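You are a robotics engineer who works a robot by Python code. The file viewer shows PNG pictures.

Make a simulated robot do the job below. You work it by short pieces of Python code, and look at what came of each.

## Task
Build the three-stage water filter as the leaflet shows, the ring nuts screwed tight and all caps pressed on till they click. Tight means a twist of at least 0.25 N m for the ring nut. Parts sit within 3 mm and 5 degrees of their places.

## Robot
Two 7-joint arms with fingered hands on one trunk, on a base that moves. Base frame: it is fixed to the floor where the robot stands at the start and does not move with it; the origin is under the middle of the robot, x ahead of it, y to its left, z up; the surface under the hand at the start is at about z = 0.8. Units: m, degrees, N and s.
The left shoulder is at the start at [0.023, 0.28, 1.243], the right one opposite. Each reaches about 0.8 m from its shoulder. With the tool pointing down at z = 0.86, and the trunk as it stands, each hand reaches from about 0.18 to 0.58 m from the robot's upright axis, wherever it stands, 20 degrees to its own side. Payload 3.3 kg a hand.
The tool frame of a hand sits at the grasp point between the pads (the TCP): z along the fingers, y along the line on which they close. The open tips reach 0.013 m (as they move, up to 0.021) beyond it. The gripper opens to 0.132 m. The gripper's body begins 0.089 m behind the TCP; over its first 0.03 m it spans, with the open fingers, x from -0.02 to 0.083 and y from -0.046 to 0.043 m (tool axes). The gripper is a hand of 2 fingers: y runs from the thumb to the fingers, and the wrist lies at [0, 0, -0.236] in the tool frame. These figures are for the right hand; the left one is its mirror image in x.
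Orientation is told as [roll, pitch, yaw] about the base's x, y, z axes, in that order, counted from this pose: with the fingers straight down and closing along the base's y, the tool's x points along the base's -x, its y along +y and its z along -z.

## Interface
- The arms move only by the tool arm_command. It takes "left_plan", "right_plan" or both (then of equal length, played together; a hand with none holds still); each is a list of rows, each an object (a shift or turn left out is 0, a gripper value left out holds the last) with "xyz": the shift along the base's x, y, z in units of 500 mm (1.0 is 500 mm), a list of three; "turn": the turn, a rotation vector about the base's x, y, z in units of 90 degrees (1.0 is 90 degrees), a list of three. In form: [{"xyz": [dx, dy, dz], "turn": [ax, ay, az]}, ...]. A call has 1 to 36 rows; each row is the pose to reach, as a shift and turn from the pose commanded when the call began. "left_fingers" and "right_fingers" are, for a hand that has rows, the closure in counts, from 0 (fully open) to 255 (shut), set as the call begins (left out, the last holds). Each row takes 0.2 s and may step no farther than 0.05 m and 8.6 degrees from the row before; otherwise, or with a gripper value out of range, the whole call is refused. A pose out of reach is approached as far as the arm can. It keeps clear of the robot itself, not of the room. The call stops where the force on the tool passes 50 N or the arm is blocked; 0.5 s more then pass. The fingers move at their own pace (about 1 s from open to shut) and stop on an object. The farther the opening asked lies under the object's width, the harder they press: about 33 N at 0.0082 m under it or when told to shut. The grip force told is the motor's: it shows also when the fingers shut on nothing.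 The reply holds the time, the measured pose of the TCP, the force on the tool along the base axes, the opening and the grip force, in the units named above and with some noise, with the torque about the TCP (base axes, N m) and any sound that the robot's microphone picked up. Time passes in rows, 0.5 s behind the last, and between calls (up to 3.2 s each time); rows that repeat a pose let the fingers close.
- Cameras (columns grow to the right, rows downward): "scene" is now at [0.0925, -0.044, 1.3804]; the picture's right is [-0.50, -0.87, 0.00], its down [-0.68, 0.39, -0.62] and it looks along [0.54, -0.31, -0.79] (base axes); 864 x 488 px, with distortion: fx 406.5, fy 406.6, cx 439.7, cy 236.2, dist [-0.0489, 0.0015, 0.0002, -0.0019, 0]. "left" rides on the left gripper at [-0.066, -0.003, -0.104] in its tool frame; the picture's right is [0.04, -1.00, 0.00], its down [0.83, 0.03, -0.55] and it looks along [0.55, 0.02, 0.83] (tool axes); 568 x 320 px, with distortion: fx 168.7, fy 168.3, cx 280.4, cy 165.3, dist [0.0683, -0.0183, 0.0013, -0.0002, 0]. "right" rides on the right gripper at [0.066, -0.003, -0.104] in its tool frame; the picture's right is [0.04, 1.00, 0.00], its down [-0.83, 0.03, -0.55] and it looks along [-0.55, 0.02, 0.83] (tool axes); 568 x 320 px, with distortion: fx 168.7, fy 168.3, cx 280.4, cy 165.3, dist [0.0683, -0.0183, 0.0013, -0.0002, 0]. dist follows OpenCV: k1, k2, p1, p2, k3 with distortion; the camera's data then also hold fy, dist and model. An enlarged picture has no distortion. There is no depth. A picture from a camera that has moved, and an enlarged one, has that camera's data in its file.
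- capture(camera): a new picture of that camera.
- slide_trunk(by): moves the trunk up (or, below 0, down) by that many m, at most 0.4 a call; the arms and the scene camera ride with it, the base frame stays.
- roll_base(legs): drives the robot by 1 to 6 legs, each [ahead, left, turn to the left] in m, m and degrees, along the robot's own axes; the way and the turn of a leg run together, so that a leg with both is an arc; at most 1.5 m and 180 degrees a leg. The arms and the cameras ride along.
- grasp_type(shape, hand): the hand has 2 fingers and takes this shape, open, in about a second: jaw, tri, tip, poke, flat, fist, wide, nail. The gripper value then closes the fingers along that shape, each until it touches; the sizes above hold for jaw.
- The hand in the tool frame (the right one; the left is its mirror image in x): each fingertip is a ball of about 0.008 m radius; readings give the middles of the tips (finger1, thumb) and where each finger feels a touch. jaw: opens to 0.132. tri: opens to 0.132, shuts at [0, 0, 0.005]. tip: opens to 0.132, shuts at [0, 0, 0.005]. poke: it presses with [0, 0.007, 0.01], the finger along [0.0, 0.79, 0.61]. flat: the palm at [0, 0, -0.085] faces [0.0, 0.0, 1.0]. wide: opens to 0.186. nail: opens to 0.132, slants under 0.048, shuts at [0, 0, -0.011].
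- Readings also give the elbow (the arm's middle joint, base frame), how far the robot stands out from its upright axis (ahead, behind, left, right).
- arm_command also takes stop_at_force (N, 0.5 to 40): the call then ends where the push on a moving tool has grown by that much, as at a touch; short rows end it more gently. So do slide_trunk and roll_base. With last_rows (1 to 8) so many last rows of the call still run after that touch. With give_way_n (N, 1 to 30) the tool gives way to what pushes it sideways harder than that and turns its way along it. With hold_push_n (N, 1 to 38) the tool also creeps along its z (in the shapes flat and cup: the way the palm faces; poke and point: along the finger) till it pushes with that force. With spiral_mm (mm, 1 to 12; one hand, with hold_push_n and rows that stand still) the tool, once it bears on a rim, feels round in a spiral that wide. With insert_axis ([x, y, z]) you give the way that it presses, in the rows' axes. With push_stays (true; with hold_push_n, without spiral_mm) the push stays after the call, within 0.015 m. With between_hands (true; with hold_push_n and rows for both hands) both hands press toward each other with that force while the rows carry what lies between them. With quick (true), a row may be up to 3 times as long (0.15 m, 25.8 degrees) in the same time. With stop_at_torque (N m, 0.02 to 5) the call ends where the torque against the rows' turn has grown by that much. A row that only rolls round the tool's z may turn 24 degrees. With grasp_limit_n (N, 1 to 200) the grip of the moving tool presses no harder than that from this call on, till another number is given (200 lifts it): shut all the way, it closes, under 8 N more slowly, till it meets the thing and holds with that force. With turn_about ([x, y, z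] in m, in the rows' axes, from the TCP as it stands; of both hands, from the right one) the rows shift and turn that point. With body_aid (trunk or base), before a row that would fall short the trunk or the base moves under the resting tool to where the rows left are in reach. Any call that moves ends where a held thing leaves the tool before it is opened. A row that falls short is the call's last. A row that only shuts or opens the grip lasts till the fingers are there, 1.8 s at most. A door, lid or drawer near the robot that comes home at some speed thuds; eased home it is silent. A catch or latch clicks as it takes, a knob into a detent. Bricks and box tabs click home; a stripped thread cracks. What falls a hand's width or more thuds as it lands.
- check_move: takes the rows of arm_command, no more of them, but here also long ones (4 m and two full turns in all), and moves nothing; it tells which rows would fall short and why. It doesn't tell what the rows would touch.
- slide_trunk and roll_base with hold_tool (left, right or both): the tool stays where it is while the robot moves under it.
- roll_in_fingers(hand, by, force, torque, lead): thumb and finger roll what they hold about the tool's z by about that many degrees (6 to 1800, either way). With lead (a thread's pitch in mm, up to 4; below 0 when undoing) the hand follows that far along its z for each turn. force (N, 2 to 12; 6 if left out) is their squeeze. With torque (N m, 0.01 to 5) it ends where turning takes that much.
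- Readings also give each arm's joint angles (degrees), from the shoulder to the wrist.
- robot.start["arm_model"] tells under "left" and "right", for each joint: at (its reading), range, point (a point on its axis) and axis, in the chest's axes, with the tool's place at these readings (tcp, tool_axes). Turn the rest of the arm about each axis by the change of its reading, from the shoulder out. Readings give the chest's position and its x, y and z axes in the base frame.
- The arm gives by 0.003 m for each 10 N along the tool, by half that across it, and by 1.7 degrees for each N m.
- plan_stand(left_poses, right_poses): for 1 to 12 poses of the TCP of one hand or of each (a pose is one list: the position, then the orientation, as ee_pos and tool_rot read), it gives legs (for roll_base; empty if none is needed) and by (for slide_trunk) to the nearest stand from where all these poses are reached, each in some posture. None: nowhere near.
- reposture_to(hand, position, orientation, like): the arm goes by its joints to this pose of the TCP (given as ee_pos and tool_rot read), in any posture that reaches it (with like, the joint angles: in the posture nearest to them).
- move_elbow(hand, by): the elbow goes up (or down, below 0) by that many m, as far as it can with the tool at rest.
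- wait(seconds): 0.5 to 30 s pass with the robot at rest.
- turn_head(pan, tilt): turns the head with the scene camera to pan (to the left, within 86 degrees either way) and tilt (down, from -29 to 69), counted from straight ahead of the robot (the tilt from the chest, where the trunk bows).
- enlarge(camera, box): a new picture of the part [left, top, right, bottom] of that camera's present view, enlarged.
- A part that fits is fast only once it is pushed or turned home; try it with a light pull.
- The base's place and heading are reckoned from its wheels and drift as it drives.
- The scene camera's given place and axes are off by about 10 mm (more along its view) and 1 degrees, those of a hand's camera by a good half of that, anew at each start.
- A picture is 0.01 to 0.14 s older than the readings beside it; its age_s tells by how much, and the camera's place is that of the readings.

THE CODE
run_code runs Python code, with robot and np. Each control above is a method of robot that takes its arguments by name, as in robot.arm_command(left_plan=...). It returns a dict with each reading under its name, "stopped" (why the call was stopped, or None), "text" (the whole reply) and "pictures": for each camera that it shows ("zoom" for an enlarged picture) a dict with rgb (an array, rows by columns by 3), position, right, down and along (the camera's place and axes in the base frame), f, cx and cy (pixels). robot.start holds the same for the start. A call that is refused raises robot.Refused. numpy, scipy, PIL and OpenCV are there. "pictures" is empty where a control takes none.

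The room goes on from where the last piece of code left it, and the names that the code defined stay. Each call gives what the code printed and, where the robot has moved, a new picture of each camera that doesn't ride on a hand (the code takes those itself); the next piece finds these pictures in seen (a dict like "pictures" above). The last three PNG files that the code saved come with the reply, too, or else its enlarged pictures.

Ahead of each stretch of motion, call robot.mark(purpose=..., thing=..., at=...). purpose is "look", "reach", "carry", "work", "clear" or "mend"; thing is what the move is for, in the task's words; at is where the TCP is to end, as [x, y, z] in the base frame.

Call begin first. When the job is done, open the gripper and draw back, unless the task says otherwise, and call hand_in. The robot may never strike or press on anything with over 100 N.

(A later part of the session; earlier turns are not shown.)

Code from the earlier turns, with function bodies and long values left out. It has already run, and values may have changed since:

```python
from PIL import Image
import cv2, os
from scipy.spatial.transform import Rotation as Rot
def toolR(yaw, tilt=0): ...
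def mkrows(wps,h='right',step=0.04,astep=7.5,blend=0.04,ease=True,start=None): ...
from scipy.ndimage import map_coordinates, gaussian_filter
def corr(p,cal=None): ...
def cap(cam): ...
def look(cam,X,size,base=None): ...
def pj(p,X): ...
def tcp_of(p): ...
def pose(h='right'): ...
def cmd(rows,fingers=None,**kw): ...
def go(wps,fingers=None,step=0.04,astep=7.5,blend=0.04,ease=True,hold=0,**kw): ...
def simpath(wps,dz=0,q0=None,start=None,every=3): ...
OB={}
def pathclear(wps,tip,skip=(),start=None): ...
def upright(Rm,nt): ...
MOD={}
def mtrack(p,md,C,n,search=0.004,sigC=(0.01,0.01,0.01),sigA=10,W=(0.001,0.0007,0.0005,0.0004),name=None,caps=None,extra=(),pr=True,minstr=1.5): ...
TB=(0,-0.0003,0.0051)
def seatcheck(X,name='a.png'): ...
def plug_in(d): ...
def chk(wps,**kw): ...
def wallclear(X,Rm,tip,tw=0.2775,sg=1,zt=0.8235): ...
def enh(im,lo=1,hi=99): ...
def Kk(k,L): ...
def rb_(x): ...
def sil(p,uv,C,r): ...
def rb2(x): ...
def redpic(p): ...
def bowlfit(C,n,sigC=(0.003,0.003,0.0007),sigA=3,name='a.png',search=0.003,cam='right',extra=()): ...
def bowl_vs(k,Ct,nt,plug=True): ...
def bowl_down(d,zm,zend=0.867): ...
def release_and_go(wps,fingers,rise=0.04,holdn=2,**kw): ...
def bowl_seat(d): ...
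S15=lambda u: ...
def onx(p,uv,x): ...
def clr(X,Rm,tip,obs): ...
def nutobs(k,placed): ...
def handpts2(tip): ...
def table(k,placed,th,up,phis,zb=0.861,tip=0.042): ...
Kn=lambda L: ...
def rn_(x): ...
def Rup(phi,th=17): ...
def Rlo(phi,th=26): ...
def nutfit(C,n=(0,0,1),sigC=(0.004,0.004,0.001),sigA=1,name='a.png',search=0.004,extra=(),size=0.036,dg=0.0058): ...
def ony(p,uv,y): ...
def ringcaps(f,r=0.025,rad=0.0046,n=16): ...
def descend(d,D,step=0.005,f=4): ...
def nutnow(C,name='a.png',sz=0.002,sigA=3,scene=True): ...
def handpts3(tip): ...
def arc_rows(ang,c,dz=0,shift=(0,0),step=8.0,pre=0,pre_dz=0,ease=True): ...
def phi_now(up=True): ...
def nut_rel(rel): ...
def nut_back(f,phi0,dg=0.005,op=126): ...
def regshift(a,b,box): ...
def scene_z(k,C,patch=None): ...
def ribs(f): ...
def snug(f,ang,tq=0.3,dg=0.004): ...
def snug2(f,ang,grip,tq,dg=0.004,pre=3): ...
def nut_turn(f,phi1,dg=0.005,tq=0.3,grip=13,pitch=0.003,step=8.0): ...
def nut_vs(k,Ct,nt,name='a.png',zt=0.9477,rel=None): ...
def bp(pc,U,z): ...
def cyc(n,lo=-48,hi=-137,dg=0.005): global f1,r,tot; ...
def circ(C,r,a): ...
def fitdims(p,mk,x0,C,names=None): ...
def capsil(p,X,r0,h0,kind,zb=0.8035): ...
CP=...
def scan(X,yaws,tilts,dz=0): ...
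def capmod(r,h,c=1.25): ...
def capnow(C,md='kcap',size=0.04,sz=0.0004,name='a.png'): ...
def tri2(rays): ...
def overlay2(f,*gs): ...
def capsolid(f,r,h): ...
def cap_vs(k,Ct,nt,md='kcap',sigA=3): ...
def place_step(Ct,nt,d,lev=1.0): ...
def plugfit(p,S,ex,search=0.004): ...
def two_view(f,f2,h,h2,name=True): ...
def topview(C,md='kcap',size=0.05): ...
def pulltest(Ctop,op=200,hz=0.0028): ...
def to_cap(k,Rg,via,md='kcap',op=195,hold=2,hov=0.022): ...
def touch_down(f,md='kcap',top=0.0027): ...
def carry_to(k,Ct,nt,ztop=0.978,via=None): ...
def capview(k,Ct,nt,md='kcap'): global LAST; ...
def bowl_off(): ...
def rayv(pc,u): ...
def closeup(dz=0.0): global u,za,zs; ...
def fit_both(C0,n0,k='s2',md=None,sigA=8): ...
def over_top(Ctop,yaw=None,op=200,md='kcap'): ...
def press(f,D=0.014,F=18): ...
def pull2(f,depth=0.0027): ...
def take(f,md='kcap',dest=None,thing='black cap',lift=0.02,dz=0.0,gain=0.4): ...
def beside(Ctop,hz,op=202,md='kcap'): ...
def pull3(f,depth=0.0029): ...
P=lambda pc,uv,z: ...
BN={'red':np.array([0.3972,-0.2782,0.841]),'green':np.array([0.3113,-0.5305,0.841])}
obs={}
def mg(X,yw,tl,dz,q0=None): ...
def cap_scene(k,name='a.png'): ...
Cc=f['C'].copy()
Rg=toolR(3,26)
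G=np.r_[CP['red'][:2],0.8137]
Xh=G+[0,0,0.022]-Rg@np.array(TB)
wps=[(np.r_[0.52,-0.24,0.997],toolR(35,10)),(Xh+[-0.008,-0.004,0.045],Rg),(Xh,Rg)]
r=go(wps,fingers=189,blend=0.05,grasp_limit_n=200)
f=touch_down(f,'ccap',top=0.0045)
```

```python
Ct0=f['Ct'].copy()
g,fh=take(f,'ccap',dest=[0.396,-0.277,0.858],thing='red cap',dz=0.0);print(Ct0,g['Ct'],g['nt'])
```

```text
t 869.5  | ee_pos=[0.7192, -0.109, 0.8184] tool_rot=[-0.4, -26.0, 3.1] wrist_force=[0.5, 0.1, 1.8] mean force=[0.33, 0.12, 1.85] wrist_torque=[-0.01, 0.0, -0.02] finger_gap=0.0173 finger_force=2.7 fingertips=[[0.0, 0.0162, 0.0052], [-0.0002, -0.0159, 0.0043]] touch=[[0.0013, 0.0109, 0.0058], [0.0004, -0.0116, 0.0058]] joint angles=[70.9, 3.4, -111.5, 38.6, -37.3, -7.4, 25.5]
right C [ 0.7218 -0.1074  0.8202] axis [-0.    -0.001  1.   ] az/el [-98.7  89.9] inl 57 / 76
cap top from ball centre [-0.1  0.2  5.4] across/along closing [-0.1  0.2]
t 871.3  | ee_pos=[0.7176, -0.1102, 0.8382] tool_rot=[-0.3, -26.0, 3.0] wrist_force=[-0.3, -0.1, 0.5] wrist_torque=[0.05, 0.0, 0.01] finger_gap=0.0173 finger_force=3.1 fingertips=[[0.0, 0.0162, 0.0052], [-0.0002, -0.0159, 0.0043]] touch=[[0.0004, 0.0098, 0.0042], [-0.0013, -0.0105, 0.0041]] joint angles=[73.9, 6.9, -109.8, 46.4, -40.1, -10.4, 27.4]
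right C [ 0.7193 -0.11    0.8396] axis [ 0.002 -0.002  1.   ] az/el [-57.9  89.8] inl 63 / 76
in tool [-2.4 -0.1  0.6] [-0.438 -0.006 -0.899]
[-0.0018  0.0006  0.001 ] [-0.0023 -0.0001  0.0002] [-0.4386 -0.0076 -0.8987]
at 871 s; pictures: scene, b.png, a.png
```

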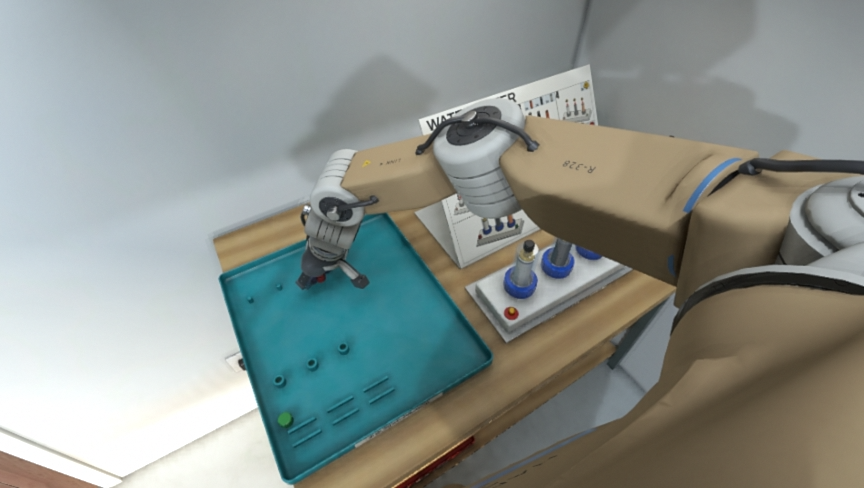

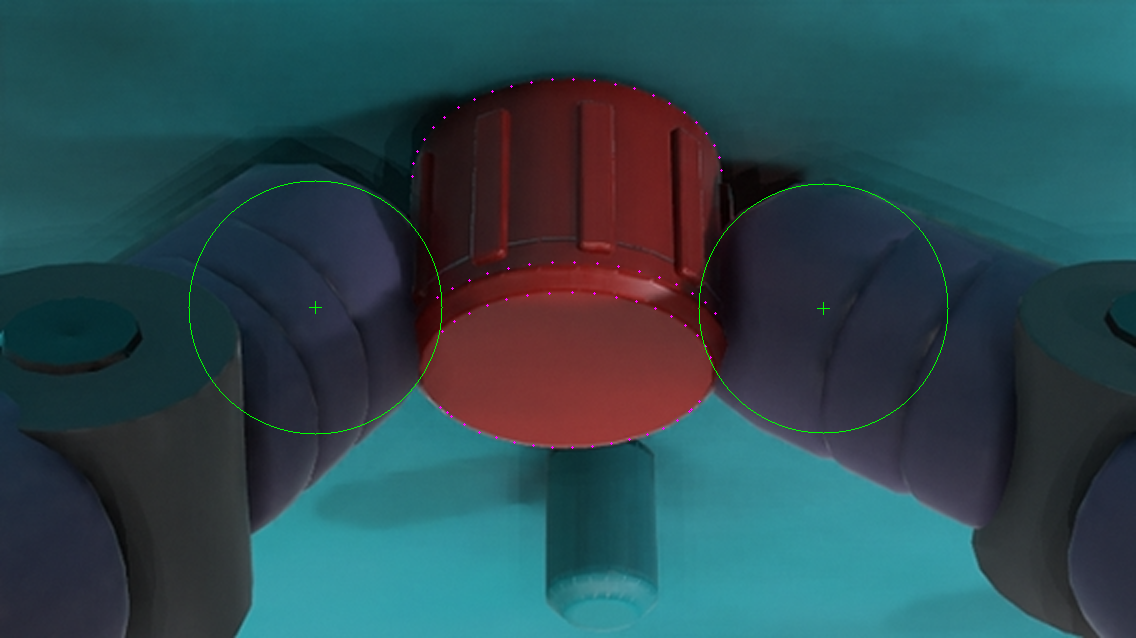

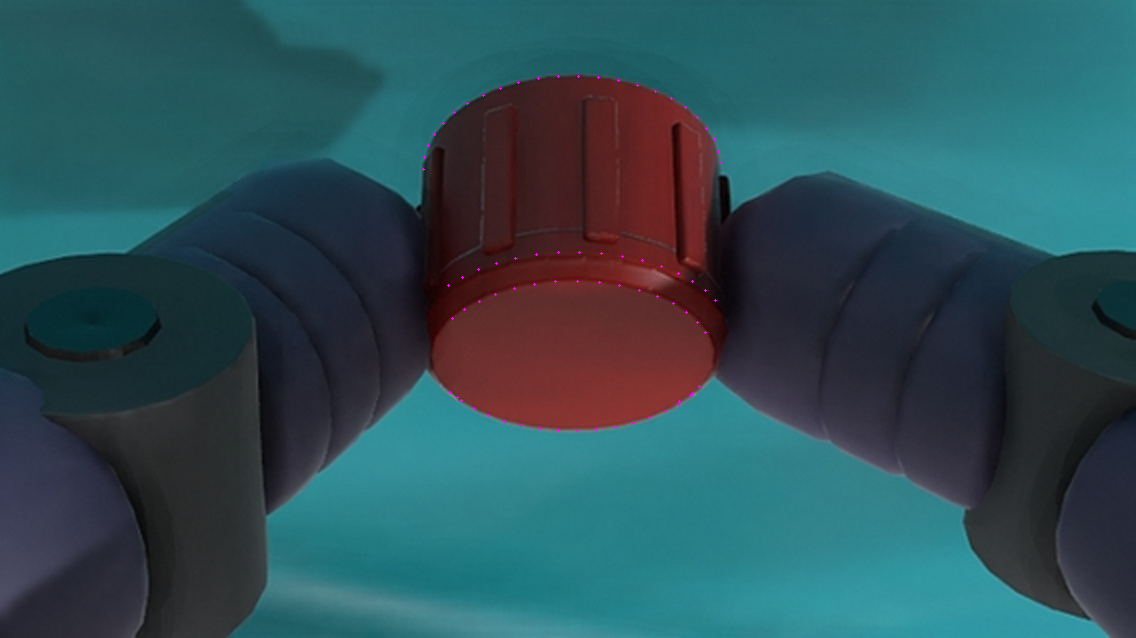

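```python
OB.pop('red');Ct=np.array([-0.0022,0,0.0006]);nt=fh['nt'];p0,r0=pose()
Ru=Rot.from_euler('z',-36,degrees=True).as_matrix()@upright(r0,nt)
Xe=BN['red']+[0,0,0.033]-Ru@Ct
wps=[(p0+[-0.03,-0.01,0.045],None),(Xe+[0.05,0.05,0.018],Ru),(Xe+[0.003,0.003,0.012],Ru),(Xe,Ru)]
def pathobs(wps,tip,start=None):
    rows=mkrows(wps,step=0.008,astep=3,start=start);p0,r0=start or pose()
    return min((min((v[0],k_) for k_,v in clr(p0+np.array(w['xyz'])*0.5,Rot.from_rotvec(np.array(w['turn'])*90,degrees=True).as_matrix()@r0,tip,obs).items()) for w in rows))
print(chk(wps),pathclear(wps,0.017),pathobs(wps,0.017));simpath(wps,every=4)
assert pathobs(wps,0.017)[0]>8
r=go(wps,step=0.035,blend=0.04);print(r.get('heard'))
def brassview(k,Ct,nt,scene=True):
    global LAST
    p=cap('right');Pc,Rc_=tcp_of(p);za=look('right',(Pc+Rc_@Ct+BN[k])/2,0.055,p);Pc,Rc_=tcp_of(za)
    f=mtrack(za,MOD['ccap'],Pc+Rc_@Ct,Rc_@nt,search=0.002,sigC=(0.001,)*3,sigA=3,minstr=1.0);ex=capsolid(f,0.0105,0.015)
    h=mtrack(za,MOD['brass'],BN[k],[0,0,1],search=0.004,sigC=(0.003,0.003,0.001),sigA=0.3,extra=ex,minstr=1.0);Image.fromarray(overlay2(f,h)).save('a.png')
    D=h['C']-f['C'];Ct2=Rc_.T@(f['C']-Pc);n=f['n'];print('hand: disc from cap top',(D*1e3).round(1),'cap in tool',(Ct2*1e3).round(1))
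    zs=look('scene',(f['C']+BN[k])/2,0.03);LAST=(f,h,zs)
    u=(pj(corr(zs),(f['C']+BN[k])/2)[0]*2).astype(int);im=cv2.resize(zs['rgb'],None,fx=2,fy=2,interpolation=cv2.INTER_CUBIC)
    if scene:
        h2=mtrack(zs,MOD['brass'],h['C'],[0,0,1],search=0.004,sigC=(0.003,0.003,0.0003),sigA=0.3,extra=ex,minstr=1.0)
        f2=mtrack(zs,MOD['ccap'],f['C']+h2['C']-h['C'],f['n'],search=0.003,sigC=(0.002,0.002,0.001),sigA=3,minstr=1.0);im=overlay2(f2,h2);two_view(f,f2,h,h2);LAST=(f,h,f2,h2)
    Image.fromarray(cv2.resize(im[u[1]-200:u[1]+200,u[0]-240:u[0]+240],(960,800),interpolation=cv2.INTER_CUBIC)).save('b.png')
    return D,Ct2,Rc_.T@n
D,Ct2,nt2=brassview('red',Ct,nt,scene=False)
```

```text
every row is in reach (0.0216, 's1') (12, 's1f')
0 [ 0.709 -0.112  0.854] [ 72  11 -98  52 -45 -18  21] 0.0 m 34 shelf 0.271
4 [ 0.586 -0.164  0.887] [  81   31 -110  100  -56  -36   64] 0.0 m 28 shelf 0.254
8 [ 0.452 -0.226  0.891] [  88   37 -128  127  -68  -48  111] 0.0 m 16 shelf 0.246
11 [ 0.395 -0.277  0.874] [  69   63 -111  131  -60  -58   81] 0.0 m 13 shelf 0.346
t 874.9  | ee_pos=[0.3938, -0.2782, 0.8734] tool_rot=[-0.3, -26.0, -32.9] wrist_force=[0.0, 0.6, 0.8] wrist_torque=[-0.01, -0.02, -0.01] finger_gap=0.0155 finger_force=3.1 fingertips=[[0.0, 0.0162, 0.0052], [0.0001, -0.0162, 0.0055]] touch=[[-0.0001, 0.0101, 0.0042], [-0.0008, -0.0093, 0.0035]] joint angles=[74.5, 61.3, -117.6, 131.9, -58.7, -58.5, 84.0]
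None
right C [ 0.3957 -0.2789  0.8744] axis [-0.006 -0.009  1.   ] az/el [-123.    89.4] inl 67 / 78
right C [ 0.3973 -0.2765  0.8404] axis [ 0.002 -0.001  1.   ] az/el [-24.9  89.9] inl 82 / 100
hand: disc from cap top [  1.6   2.4 -34. ] cap in tool [-2.4  0.1  0.6]
at 875 s; pictures: scene, a.png, b.png
```

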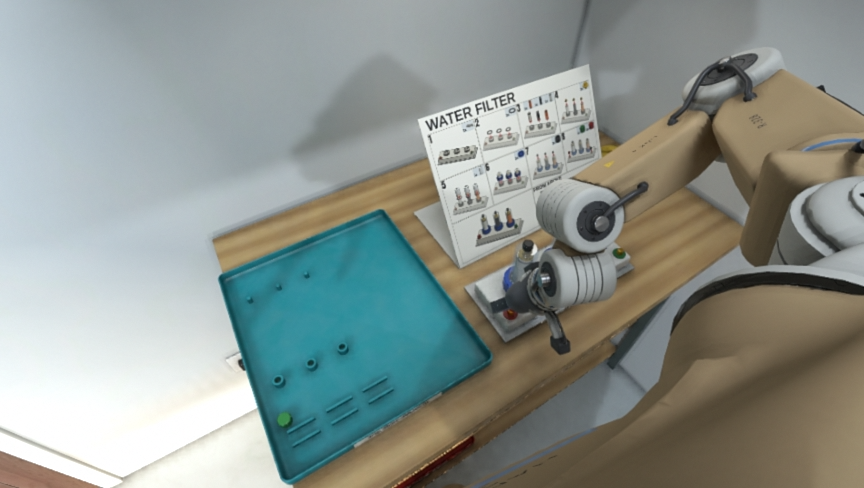

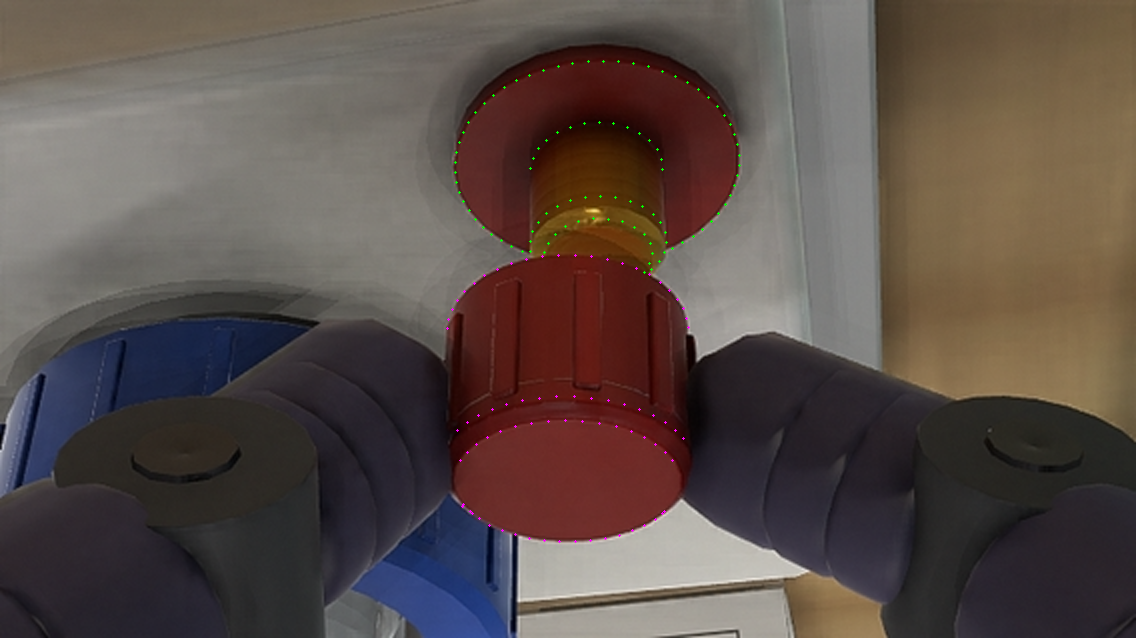

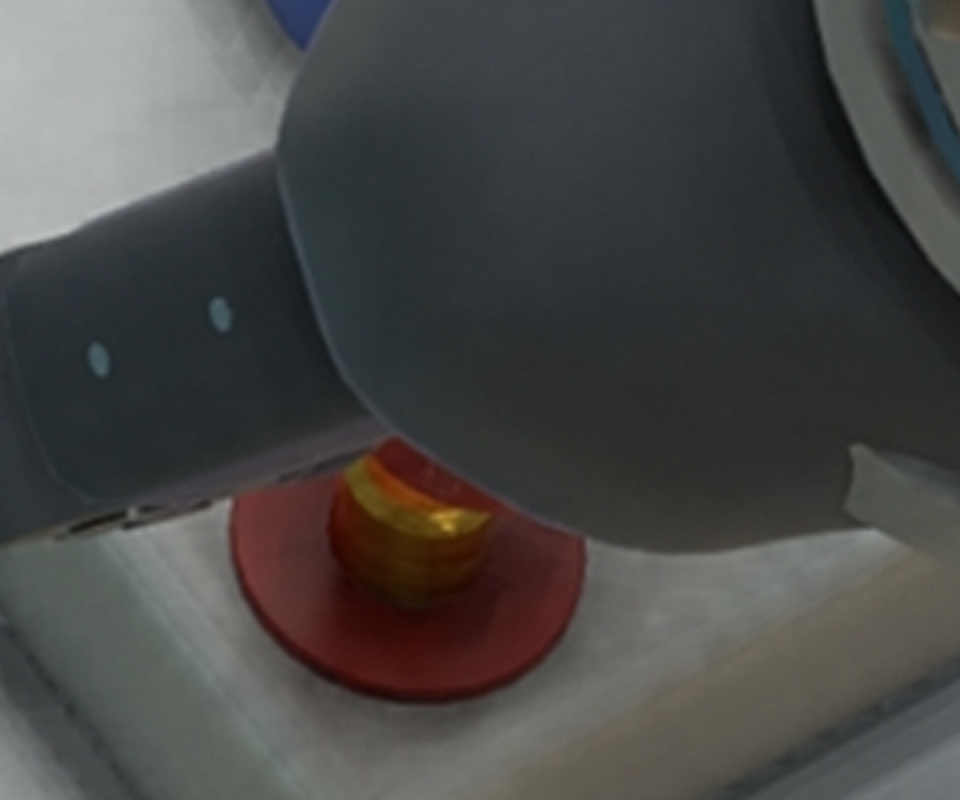

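```python
MOD['brass']={'c':[(12.9,0),(12.9,-1.5),(6.0,0),(6.0,9.6),(4.7,10.9)],'s':[(12.9,-1.5,0),(6.0,0,9.6),(4.7,9.6,10.9)],'l':[]}
f,h,zs=LAST;ex=capsolid(f,0.0105,0.015);h=mtrack(f['p'],MOD['brass'],h['C'],[0,0,1],search=0.002,sigC=(0.003,0.003,0.001),sigA=0.3,extra=ex,minstr=1.0);Image.fromarray(overlay2(f,h)).save('a.png')
Pc,Rc_=tcp_of(f['p']);hand=[(Pc+Rc_@[0,-0.02,-0.11],Pc+Rc_@[0,0.02,-0.11],0.026)]
h2=mtrack(zs,MOD['brass'],h['C'],[0,0,1],search=0.004,sigC=(0.003,0.003,0.0001),sigA=0.3,extra=ex+hand,minstr=1.0)
u=(pj(corr(zs),(f['C']+BN['red'])/2)[0]*2).astype(int);Image.fromarray(cv2.resize(h2['im'][u[1]-200:u[1]+200,u[0]-240:u[0]+240],(960,800),interpolation=cv2.INTER_CUBIC)).save('b.png')
U=(np.array([[372,457],[400,483],[430,501],[465,513]])/2+[u[0]-240,u[1]-200])/2-0.4
zb=f['C'][2]-0.015;Pb=bp(corr(zs),U,zb)-(h2['C']-h['C']);ac=np.r_[np.cos(np.radians(-33)),np.sin(np.radians(-33)),0]
for s in(-0.002,-0.001,0,0.001,0.002): print(s,((np.linalg.norm((Pb-f['C']-ac*s)[:,:2],axis=1)-0.01015)*1e3).round(2))
print((h['C']-f['C'])*1e3,(h['C']-f['C'])@ac)
```

```text
right C [ 0.3969 -0.2763  0.8406] axis [ 0.001 -0.     1.   ] az/el [-20.5  90. ] inl 80 / 128
scene C [ 0.3962 -0.2734  0.8406] axis [0. 0. 1.] az/el [59.2 90. ] inl 47 / 96
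-0.002 [-1.46 -2.65 -3.53 -4.18]
-0.001 [-1.59 -2.47 -3.04 -3.4 ]
0 [-1.6  -2.16 -2.45 -2.57]
0.001 [-1.5  -1.74 -1.78 -1.7 ]
0.002 [-1.29 -1.23 -1.05 -0.8 ]
[  1.1968   2.6279 -33.7882] -0.00042754153173805824
at 875 s; pictures: a.png, b.png
```

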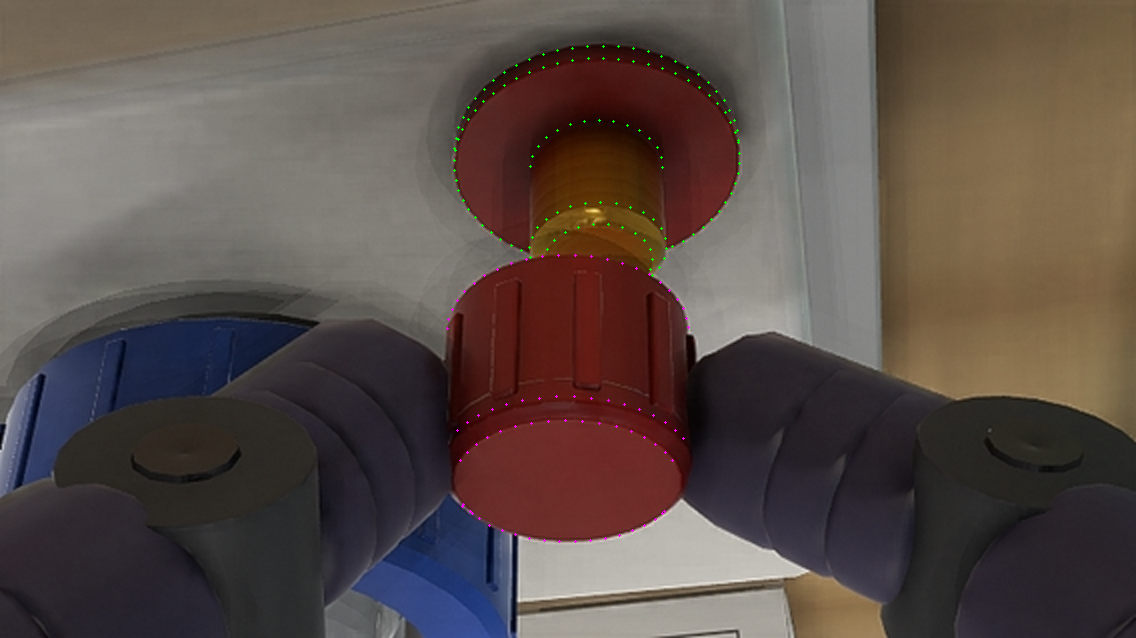

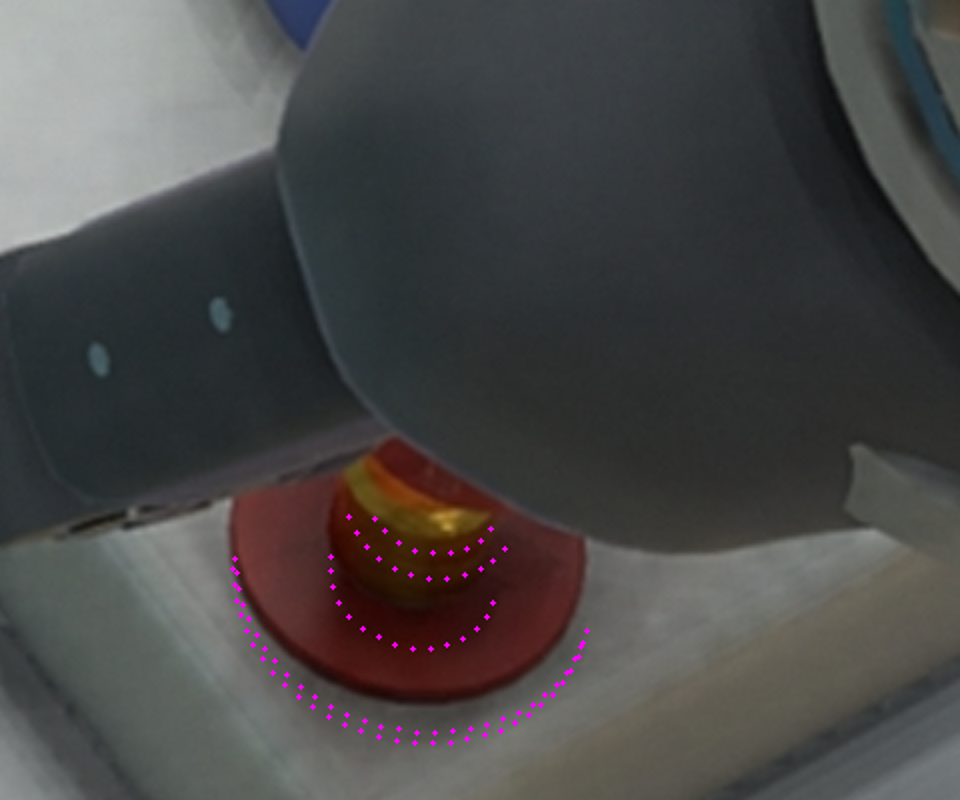

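```python
h2=mtrack(zs,MOD['brass'],h2['C']+[0.0008,-0.0037,0],[0,0,1],search=0.001,sigC=(0.003,0.003,0.0001),sigA=0.3,extra=ex+hand,minstr=1.0)
Image.fromarray(cv2.resize(h2['im'][u[1]-200:u[1]+200,u[0]-240:u[0]+240],(960,800),interpolation=cv2.INTER_CUBIC)).save('b.png')
Pb=bp(corr(zs),U,zb)-(h2['C']-h['C'])
for s in(-0.002,-0.001,0,0.001,0.002): print(s,((np.linalg.norm((Pb-f['C']-ac*s)[:,:2],axis=1)-0.01015)*1e3).round(2))
```

```text
scene C [ 0.3984 -0.2759  0.8406] axis [ 0.    -0.001  1.   ] az/el [-49.4  90. ] inl 72 / 79
-0.002 [-0.5  -0.79 -0.95 -1.06]
-0.001 [-0.3  -0.32 -0.27 -0.21]
0 [0.   0.23 0.47 0.67]
0.001 [0.39 0.85 1.24 1.57]
0.002 [0.86 1.52 2.05 2.49]
at 875 s; pictures: b.png
```

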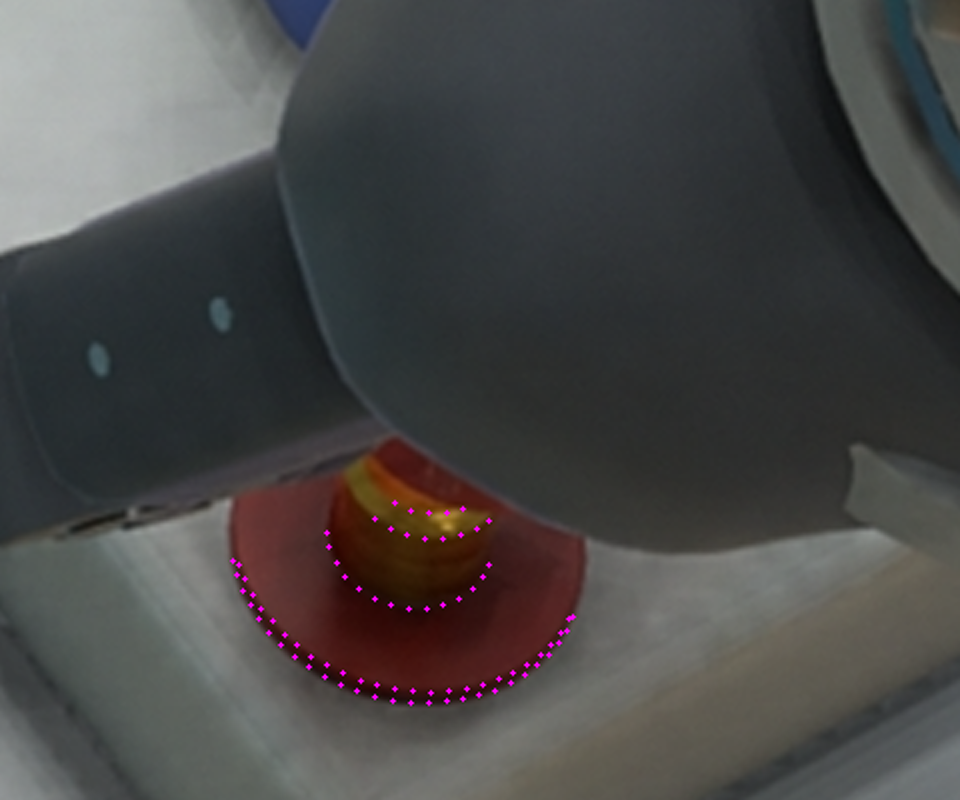

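```python
al=np.array([np.cos(np.radians(57)),np.sin(np.radians(57)),0])
r=place_step(Ct2,nt2,al*0.0021+[0,0,-0.005],lev=0.5)
D,Ct2,nt2=brassview('red',Ct,nt,scene=False);print('across',D@ac*1e3,'along',D@al*1e3)
```

```text
t 875.4  | ee_pos=[0.3954, -0.2766, 0.87] tool_rot=[-0.4, -26.0, -32.9] wrist_force=[-0.7, -0.5, -0.8] wrist_torque=[0.0, 0.0, -0.02] finger_gap=0.0155 finger_force=2.9 fingertips=[[0.0, 0.0162, 0.0052], [0.0001, -0.0162, 0.0055]] touch=[[-0.0001, 0.0098, 0.0041], [-0.0014, -0.0091, 0.0043]] joint angles=[73.8, 60.5, -117.6, 130.9, -57.8, -58.8, 83.5]
right C [ 0.3981 -0.2765  0.8699] axis [-0.007 -0.008  1.   ] az/el [-134.1   89.4] inl 68 / 77
right C [ 0.3958 -0.275   0.8409] axis [-0.001  0.     1.   ] az/el [175.3  90. ] inl 71 / 118
hand: disc from cap top [ -2.4   1.5 -29. ] cap in tool [-2.4  0.1  0.8]
across -2.7759771443798287 along -0.049587054724750626
at 875 s; pictures: scene, a.png, b.png
```

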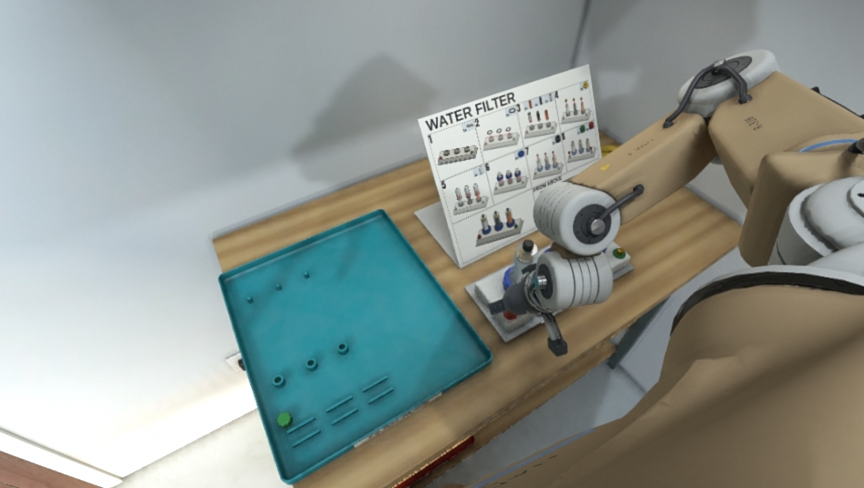

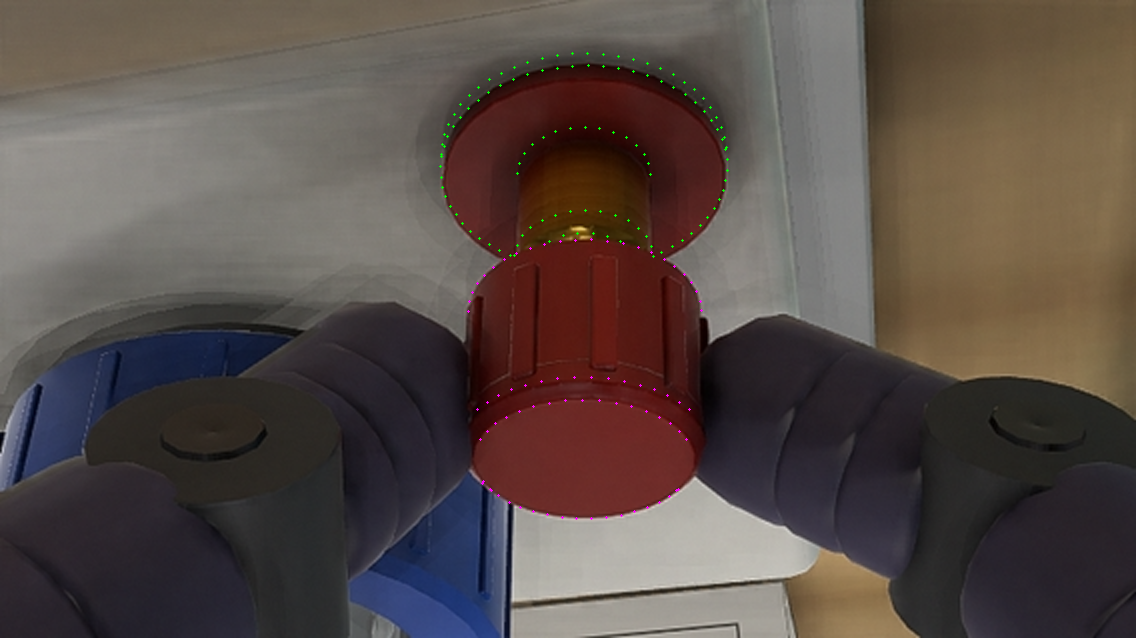

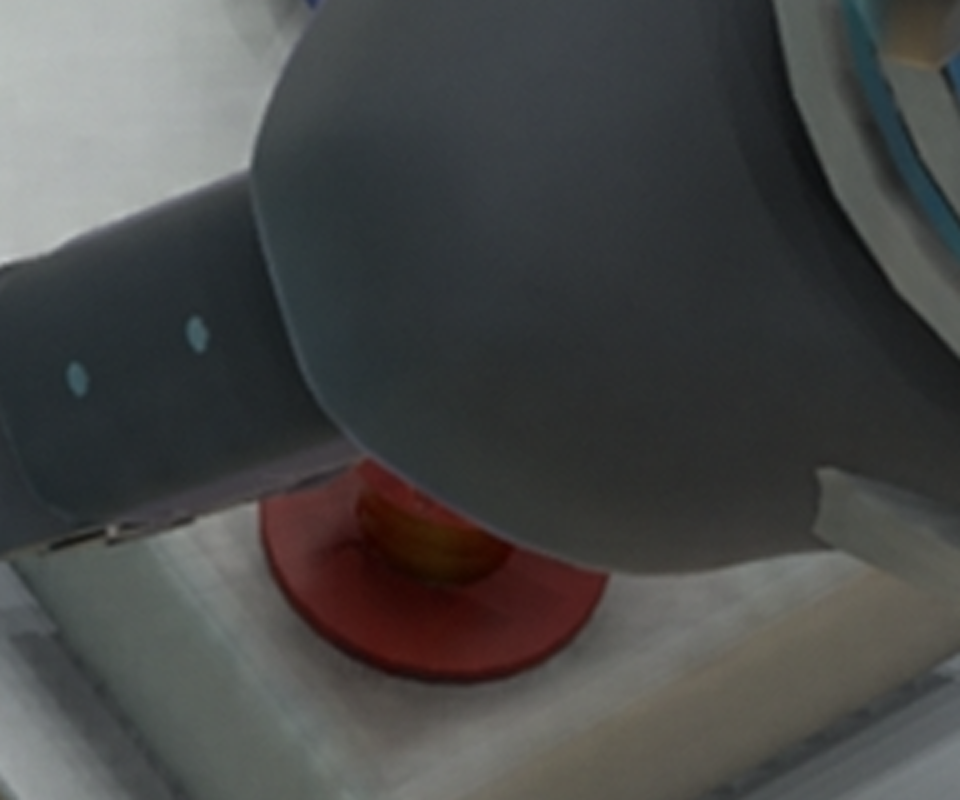

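```python
def discfit(p,C0,ex,sz=0.0004,ac=None):
    best=None;o=corr(p)['position'];a=(C0-o)[:2];a=np.r_[a/np.linalg.norm(a),0];pc=corr(p);img=p['rgb'].astype(float);an=np.arctan2(-a[1],-a[0])+np.radians(np.arange(-60,61,5))
    for s in(-0.003,-0.0015,0,0.0015,0.003):
        h=mtrack(p,MOD['brass'],C0+a*s,[0,0,1],search=0.0008,sigC=(0.003,0.003,sz),sigA=0.3,extra=ex,minstr=1.0,pr=False)
        def sat(r_,dz):
            u_=pj(pc,circ(h['C']+[0,0,dz],r_,an));c=np.array([map_coordinates(img[...,j],[u_[:,1],u_[:,0]],order=1) for j in range(3)]);return np.mean((c.max(0)-c.min(0))/(c.max(0)+10))
        sc=sat(0.0124,-0.0015)-sat(0.0135,-0.0015)
        if best is None or sc>best[0]: best=(sc,h)
    print(p['cam'],'disc',best[1]['C'].round(4),round(best[0],2));return best[1]
f,h,zs=LAST;ex=capsolid(f,0.0105,0.015);Pc,Rc_=tcp_of(f['p']);hand=[(Pc+Rc_@[0,-0.02,-0.11],Pc+Rc_@[0,0.02,-0.11],0.026)]
h=discfit(f['p'],np.array([0.3972,-0.2762,0.8407]),ex,sz=0.001);Image.fromarray(overlay2(f,h)).save('a.png');D=h['C']-f['C'];print('across',D@ac*1e3,'along',D@al*1e3,D[2])
h2=discfit(zs,h['C']+[0.0012,0.0003,0],ex+hand,sz=0.0001)
u=(pj(corr(zs),(f['C']+BN['red'])/2)[0]*2).astype(int)
im=h2['im'].copy()
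for q in pj(corr(zs),circ(f['C']-f['n']*0.015+h2['C']-h['C'],0.01015,np.linspace(0,6.283,60)))*2+1: cv2.circle(im,(int(q[0]),int(q[1])),1,(0,255,0),-1)
Image.fromarray(cv2.resize(im[u[1]-100:u[1]+140,u[0]-160:u[0]+128],(1152,960),interpolation=cv2.INTER_CUBIC)).save('b.png')
```

```text
right disc [ 0.3971 -0.2758  0.8406] 0.46
across -1.232570381853516 along 0.07573664893097672 -0.02928315720127206
scene disc [ 0.3983 -0.276   0.8406] 0.45
at 875 s; pictures: a.png, b.png
```

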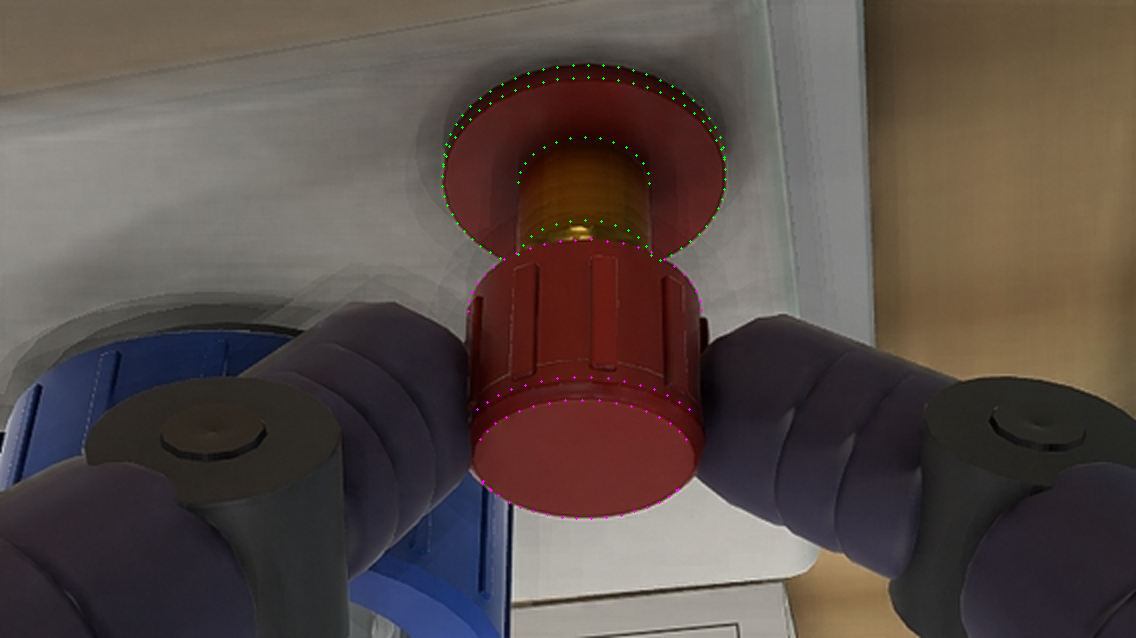

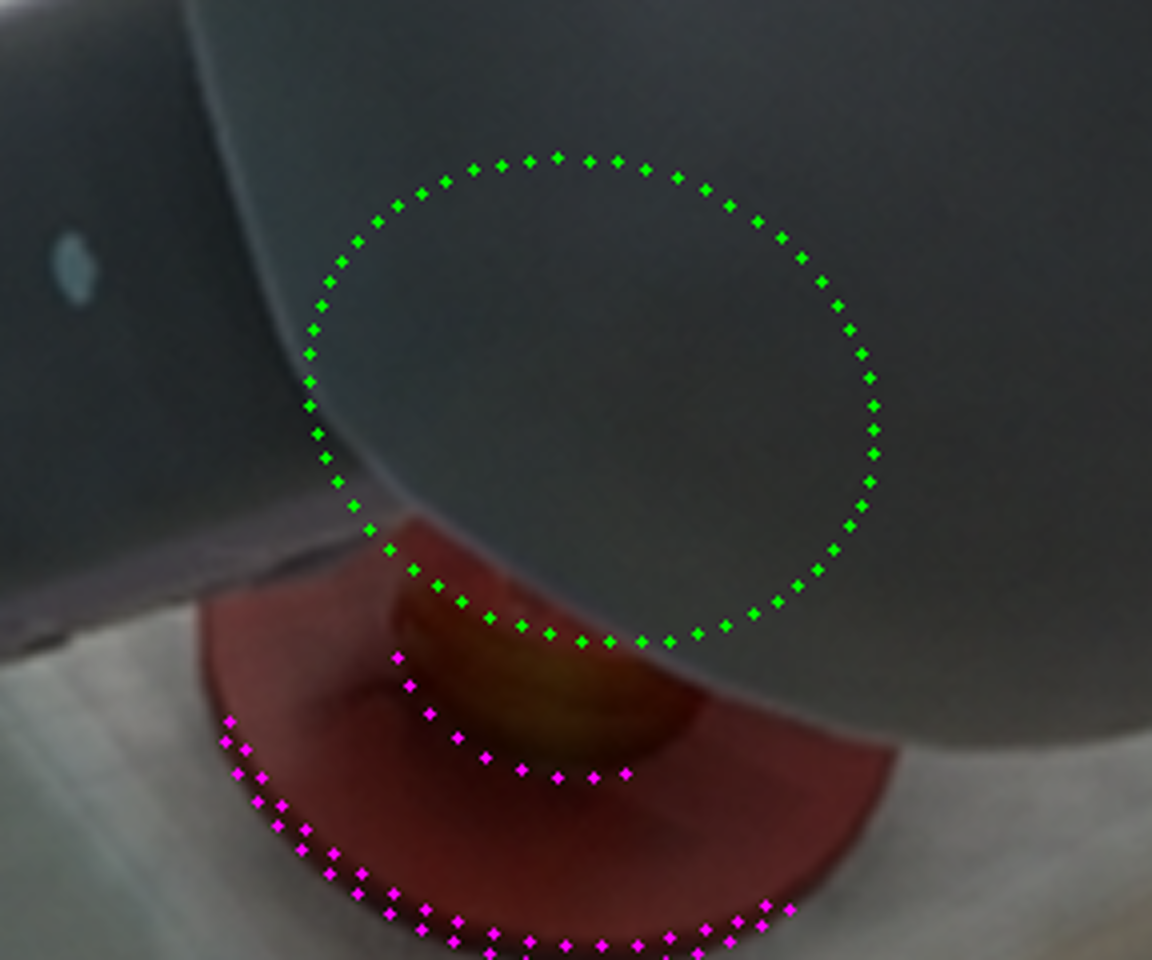

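```python
d=-ac*0.0008
rows=[{'xyz':(np.r_[d[:2],-z]/0.5).tolist()} for z in(0.0007,0.002,0.004,0.006,0.008,0.010,0.0115)]
r=cmd(rows,stop_at_force=3.5)
def brass2(k,Ct,nt):
    global LAST
    p=cap('right');Pc,Rc_=tcp_of(p);za=look('right',(Pc+Rc_@Ct+BN[k])/2,0.05,p);Pc,Rc_=tcp_of(za)
    f=mtrack(za,MOD['ccap'],Pc+Rc_@Ct,Rc_@nt,search=0.003,sigC=(0.001,)*3,sigA=4,minstr=1.0);ex=capsolid(f,0.0105,0.015)
    h=discfit(za,BN[k],ex,sz=0.0007);Image.fromarray(overlay2(f,h)).save('a.png');D=h['C']-f['C'];al_=np.r_[Rc_[:2,1],0];ac_=np.cross(al_,[0,0,1.])
    print('disc from cap top',(D*1e3).round(1),'across/along',round(D@ac_*1e3,1),round(D@al_*1e3,1),'cap in tool',(Rc_.T@(f['C']-Pc)*1e3).round(1));LAST=(f,h)
    return D,Rc_.T@(f['C']-Pc),Rc_.T@f['n']
BN['red']=np.array([0.3971,-0.2762,0.8407]);D,Ct2,nt2=brass2('red',Ct,nt)
```

```text
t 877.4  | ee_pos=[0.3949, -0.2765, 0.8575] tool_rot=[-0.3, -26.1, -32.9] wrist_force=[1.0, -0.2, 0.5] wrist_torque=[0.0, -0.02, 0.0] finger_gap=0.0155 finger_force=3.4 fingertips=[[0.0, 0.0162, 0.0052], [0.0001, -0.0162, 0.0055]] touch=[[-0.0006, 0.011, 0.0042], [-0.0012, -0.009, 0.0039]] joint angles=[71.1, 61.0, -117.7, 128.7, -51.4, -59.9, 77.3]
right C [ 0.3969 -0.275   0.8585] axis [-0.059  0.018  0.998] az/el [162.8  86.4] inl 59 / 80
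right disc [ 0.3969 -0.2749  0.8406] 0.47
disc from cap top [ -0.    0.1 -17.9] across/along -0.1 0.1 cap in tool [-2.4  0.1  0.4]
at 877 s; pictures: scene, a.png
```

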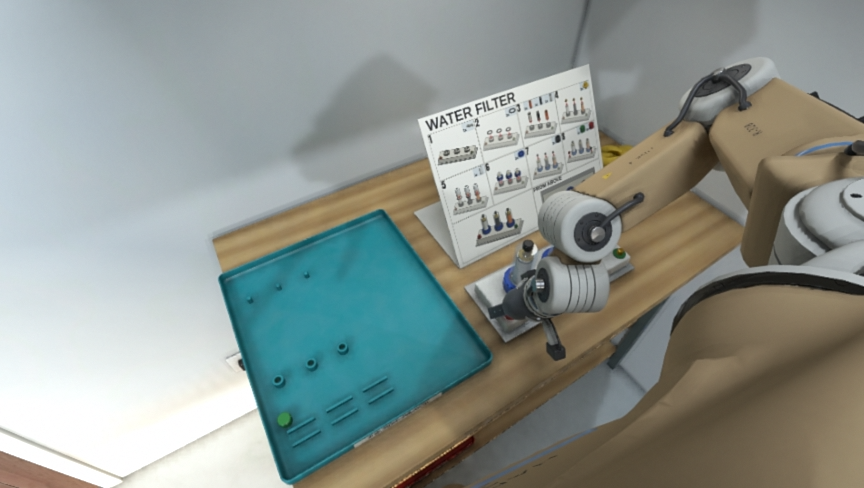

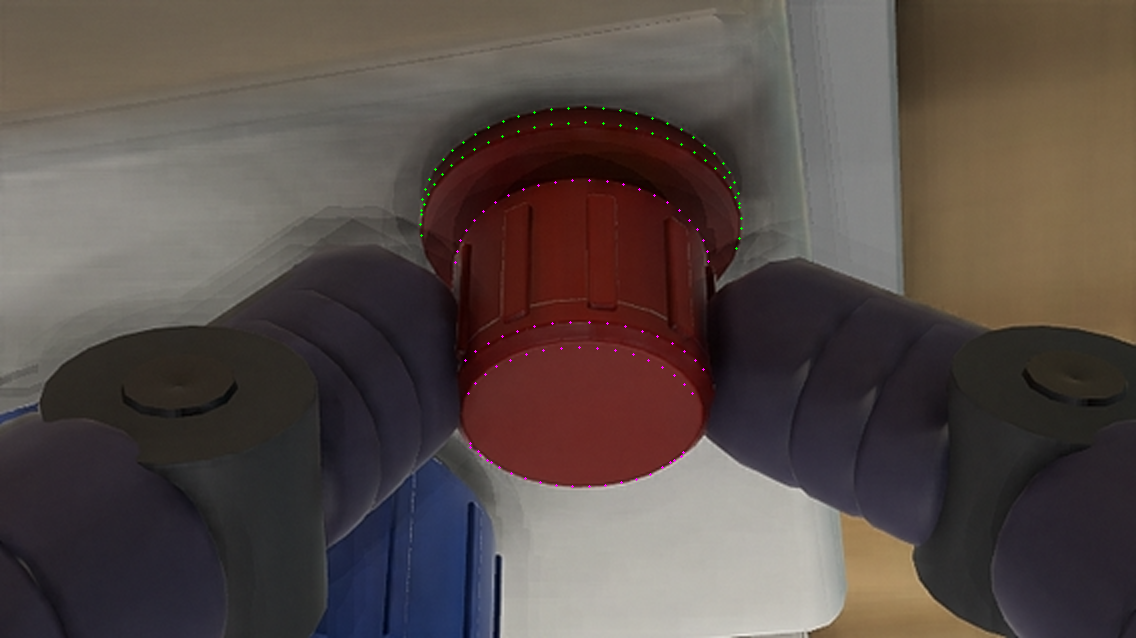

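```python
Ctop=np.array([0.3969,-0.2756,0.8583]);p0,r0=pose();Rv=toolR(-40,0);Xp=Ctop+[0,0,0.0185]+Rv[:,1]*0.0015
wps=[(np.r_[p0[:2],Xp[2]-0.001],toolR(-35,20)),(Xp,Rv)]
print(chk(wps),pathobs(wps,0.025),pathobs([(Xp-[0,0,0.009],Rv)],0.008,start=(Xp,Rv)));simpath(wps,every=2)
assert pathobs(wps,0.025)[0]>5
robot.mark(purpose='work',thing='red cap',at=(Ctop+[0,0,0.012]).tolist())
r=cmd([{'xyz':[0,0,0]}]+mkrows(wps,step=0.008,astep=6,blend=0.004),194,grasp_limit_n=200)
f=topview(Ctop,'ccap');ex=capsolid(f,0.0105,0.015);h=discfit(f['p'],BN['red'],ex);print(((f['C']-h['C'])*1e3).round(1))
```

```text
every row is in reach (12, 's1f') (15, 's1f')
0 [ 0.395 -0.275  0.868] [  72   61 -112  129  -61  -53   83] 0.0 m 15 shelf 0.338
2 [ 0.397 -0.275  0.876] [  84   60 -116  122  -63  -28   84] 0.0 m 21 shelf 0.306
4 [ 0.398 -0.274  0.877] [  87   59 -117  113  -63  -13   81] 0.0 m 21 shelf 0.287
t 880.0  | ee_pos=[0.3971, -0.2755, 0.8759] tool_rot=[-0.2, -0.1, -40.3] wrist_force=[0.2, 0.2, 0.6] wrist_torque=[-0.01, -0.02, 0.0] finger_gap=0.0309 finger_force=0.0 fingertips=[[-0.0003, 0.0242, 0.0051], [-0.0007, -0.0244, 0.0046]] joint angles=[82.1, 60.2, -109.8, 114.1, -66.7, -14.8, 81.0]
right C [ 0.3964 -0.2769  0.858 ] axis [-0.008  0.006  1.   ] az/el [141.3  89.4] inl 65 / 114
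cap top from TCP [ -0.7  -1.8 -17.5]
right disc [ 0.3964 -0.2767  0.8407] 0.56
[-0.  -0.3 17.4]
at 880 s; pictures: scene, a.png, b.png
```

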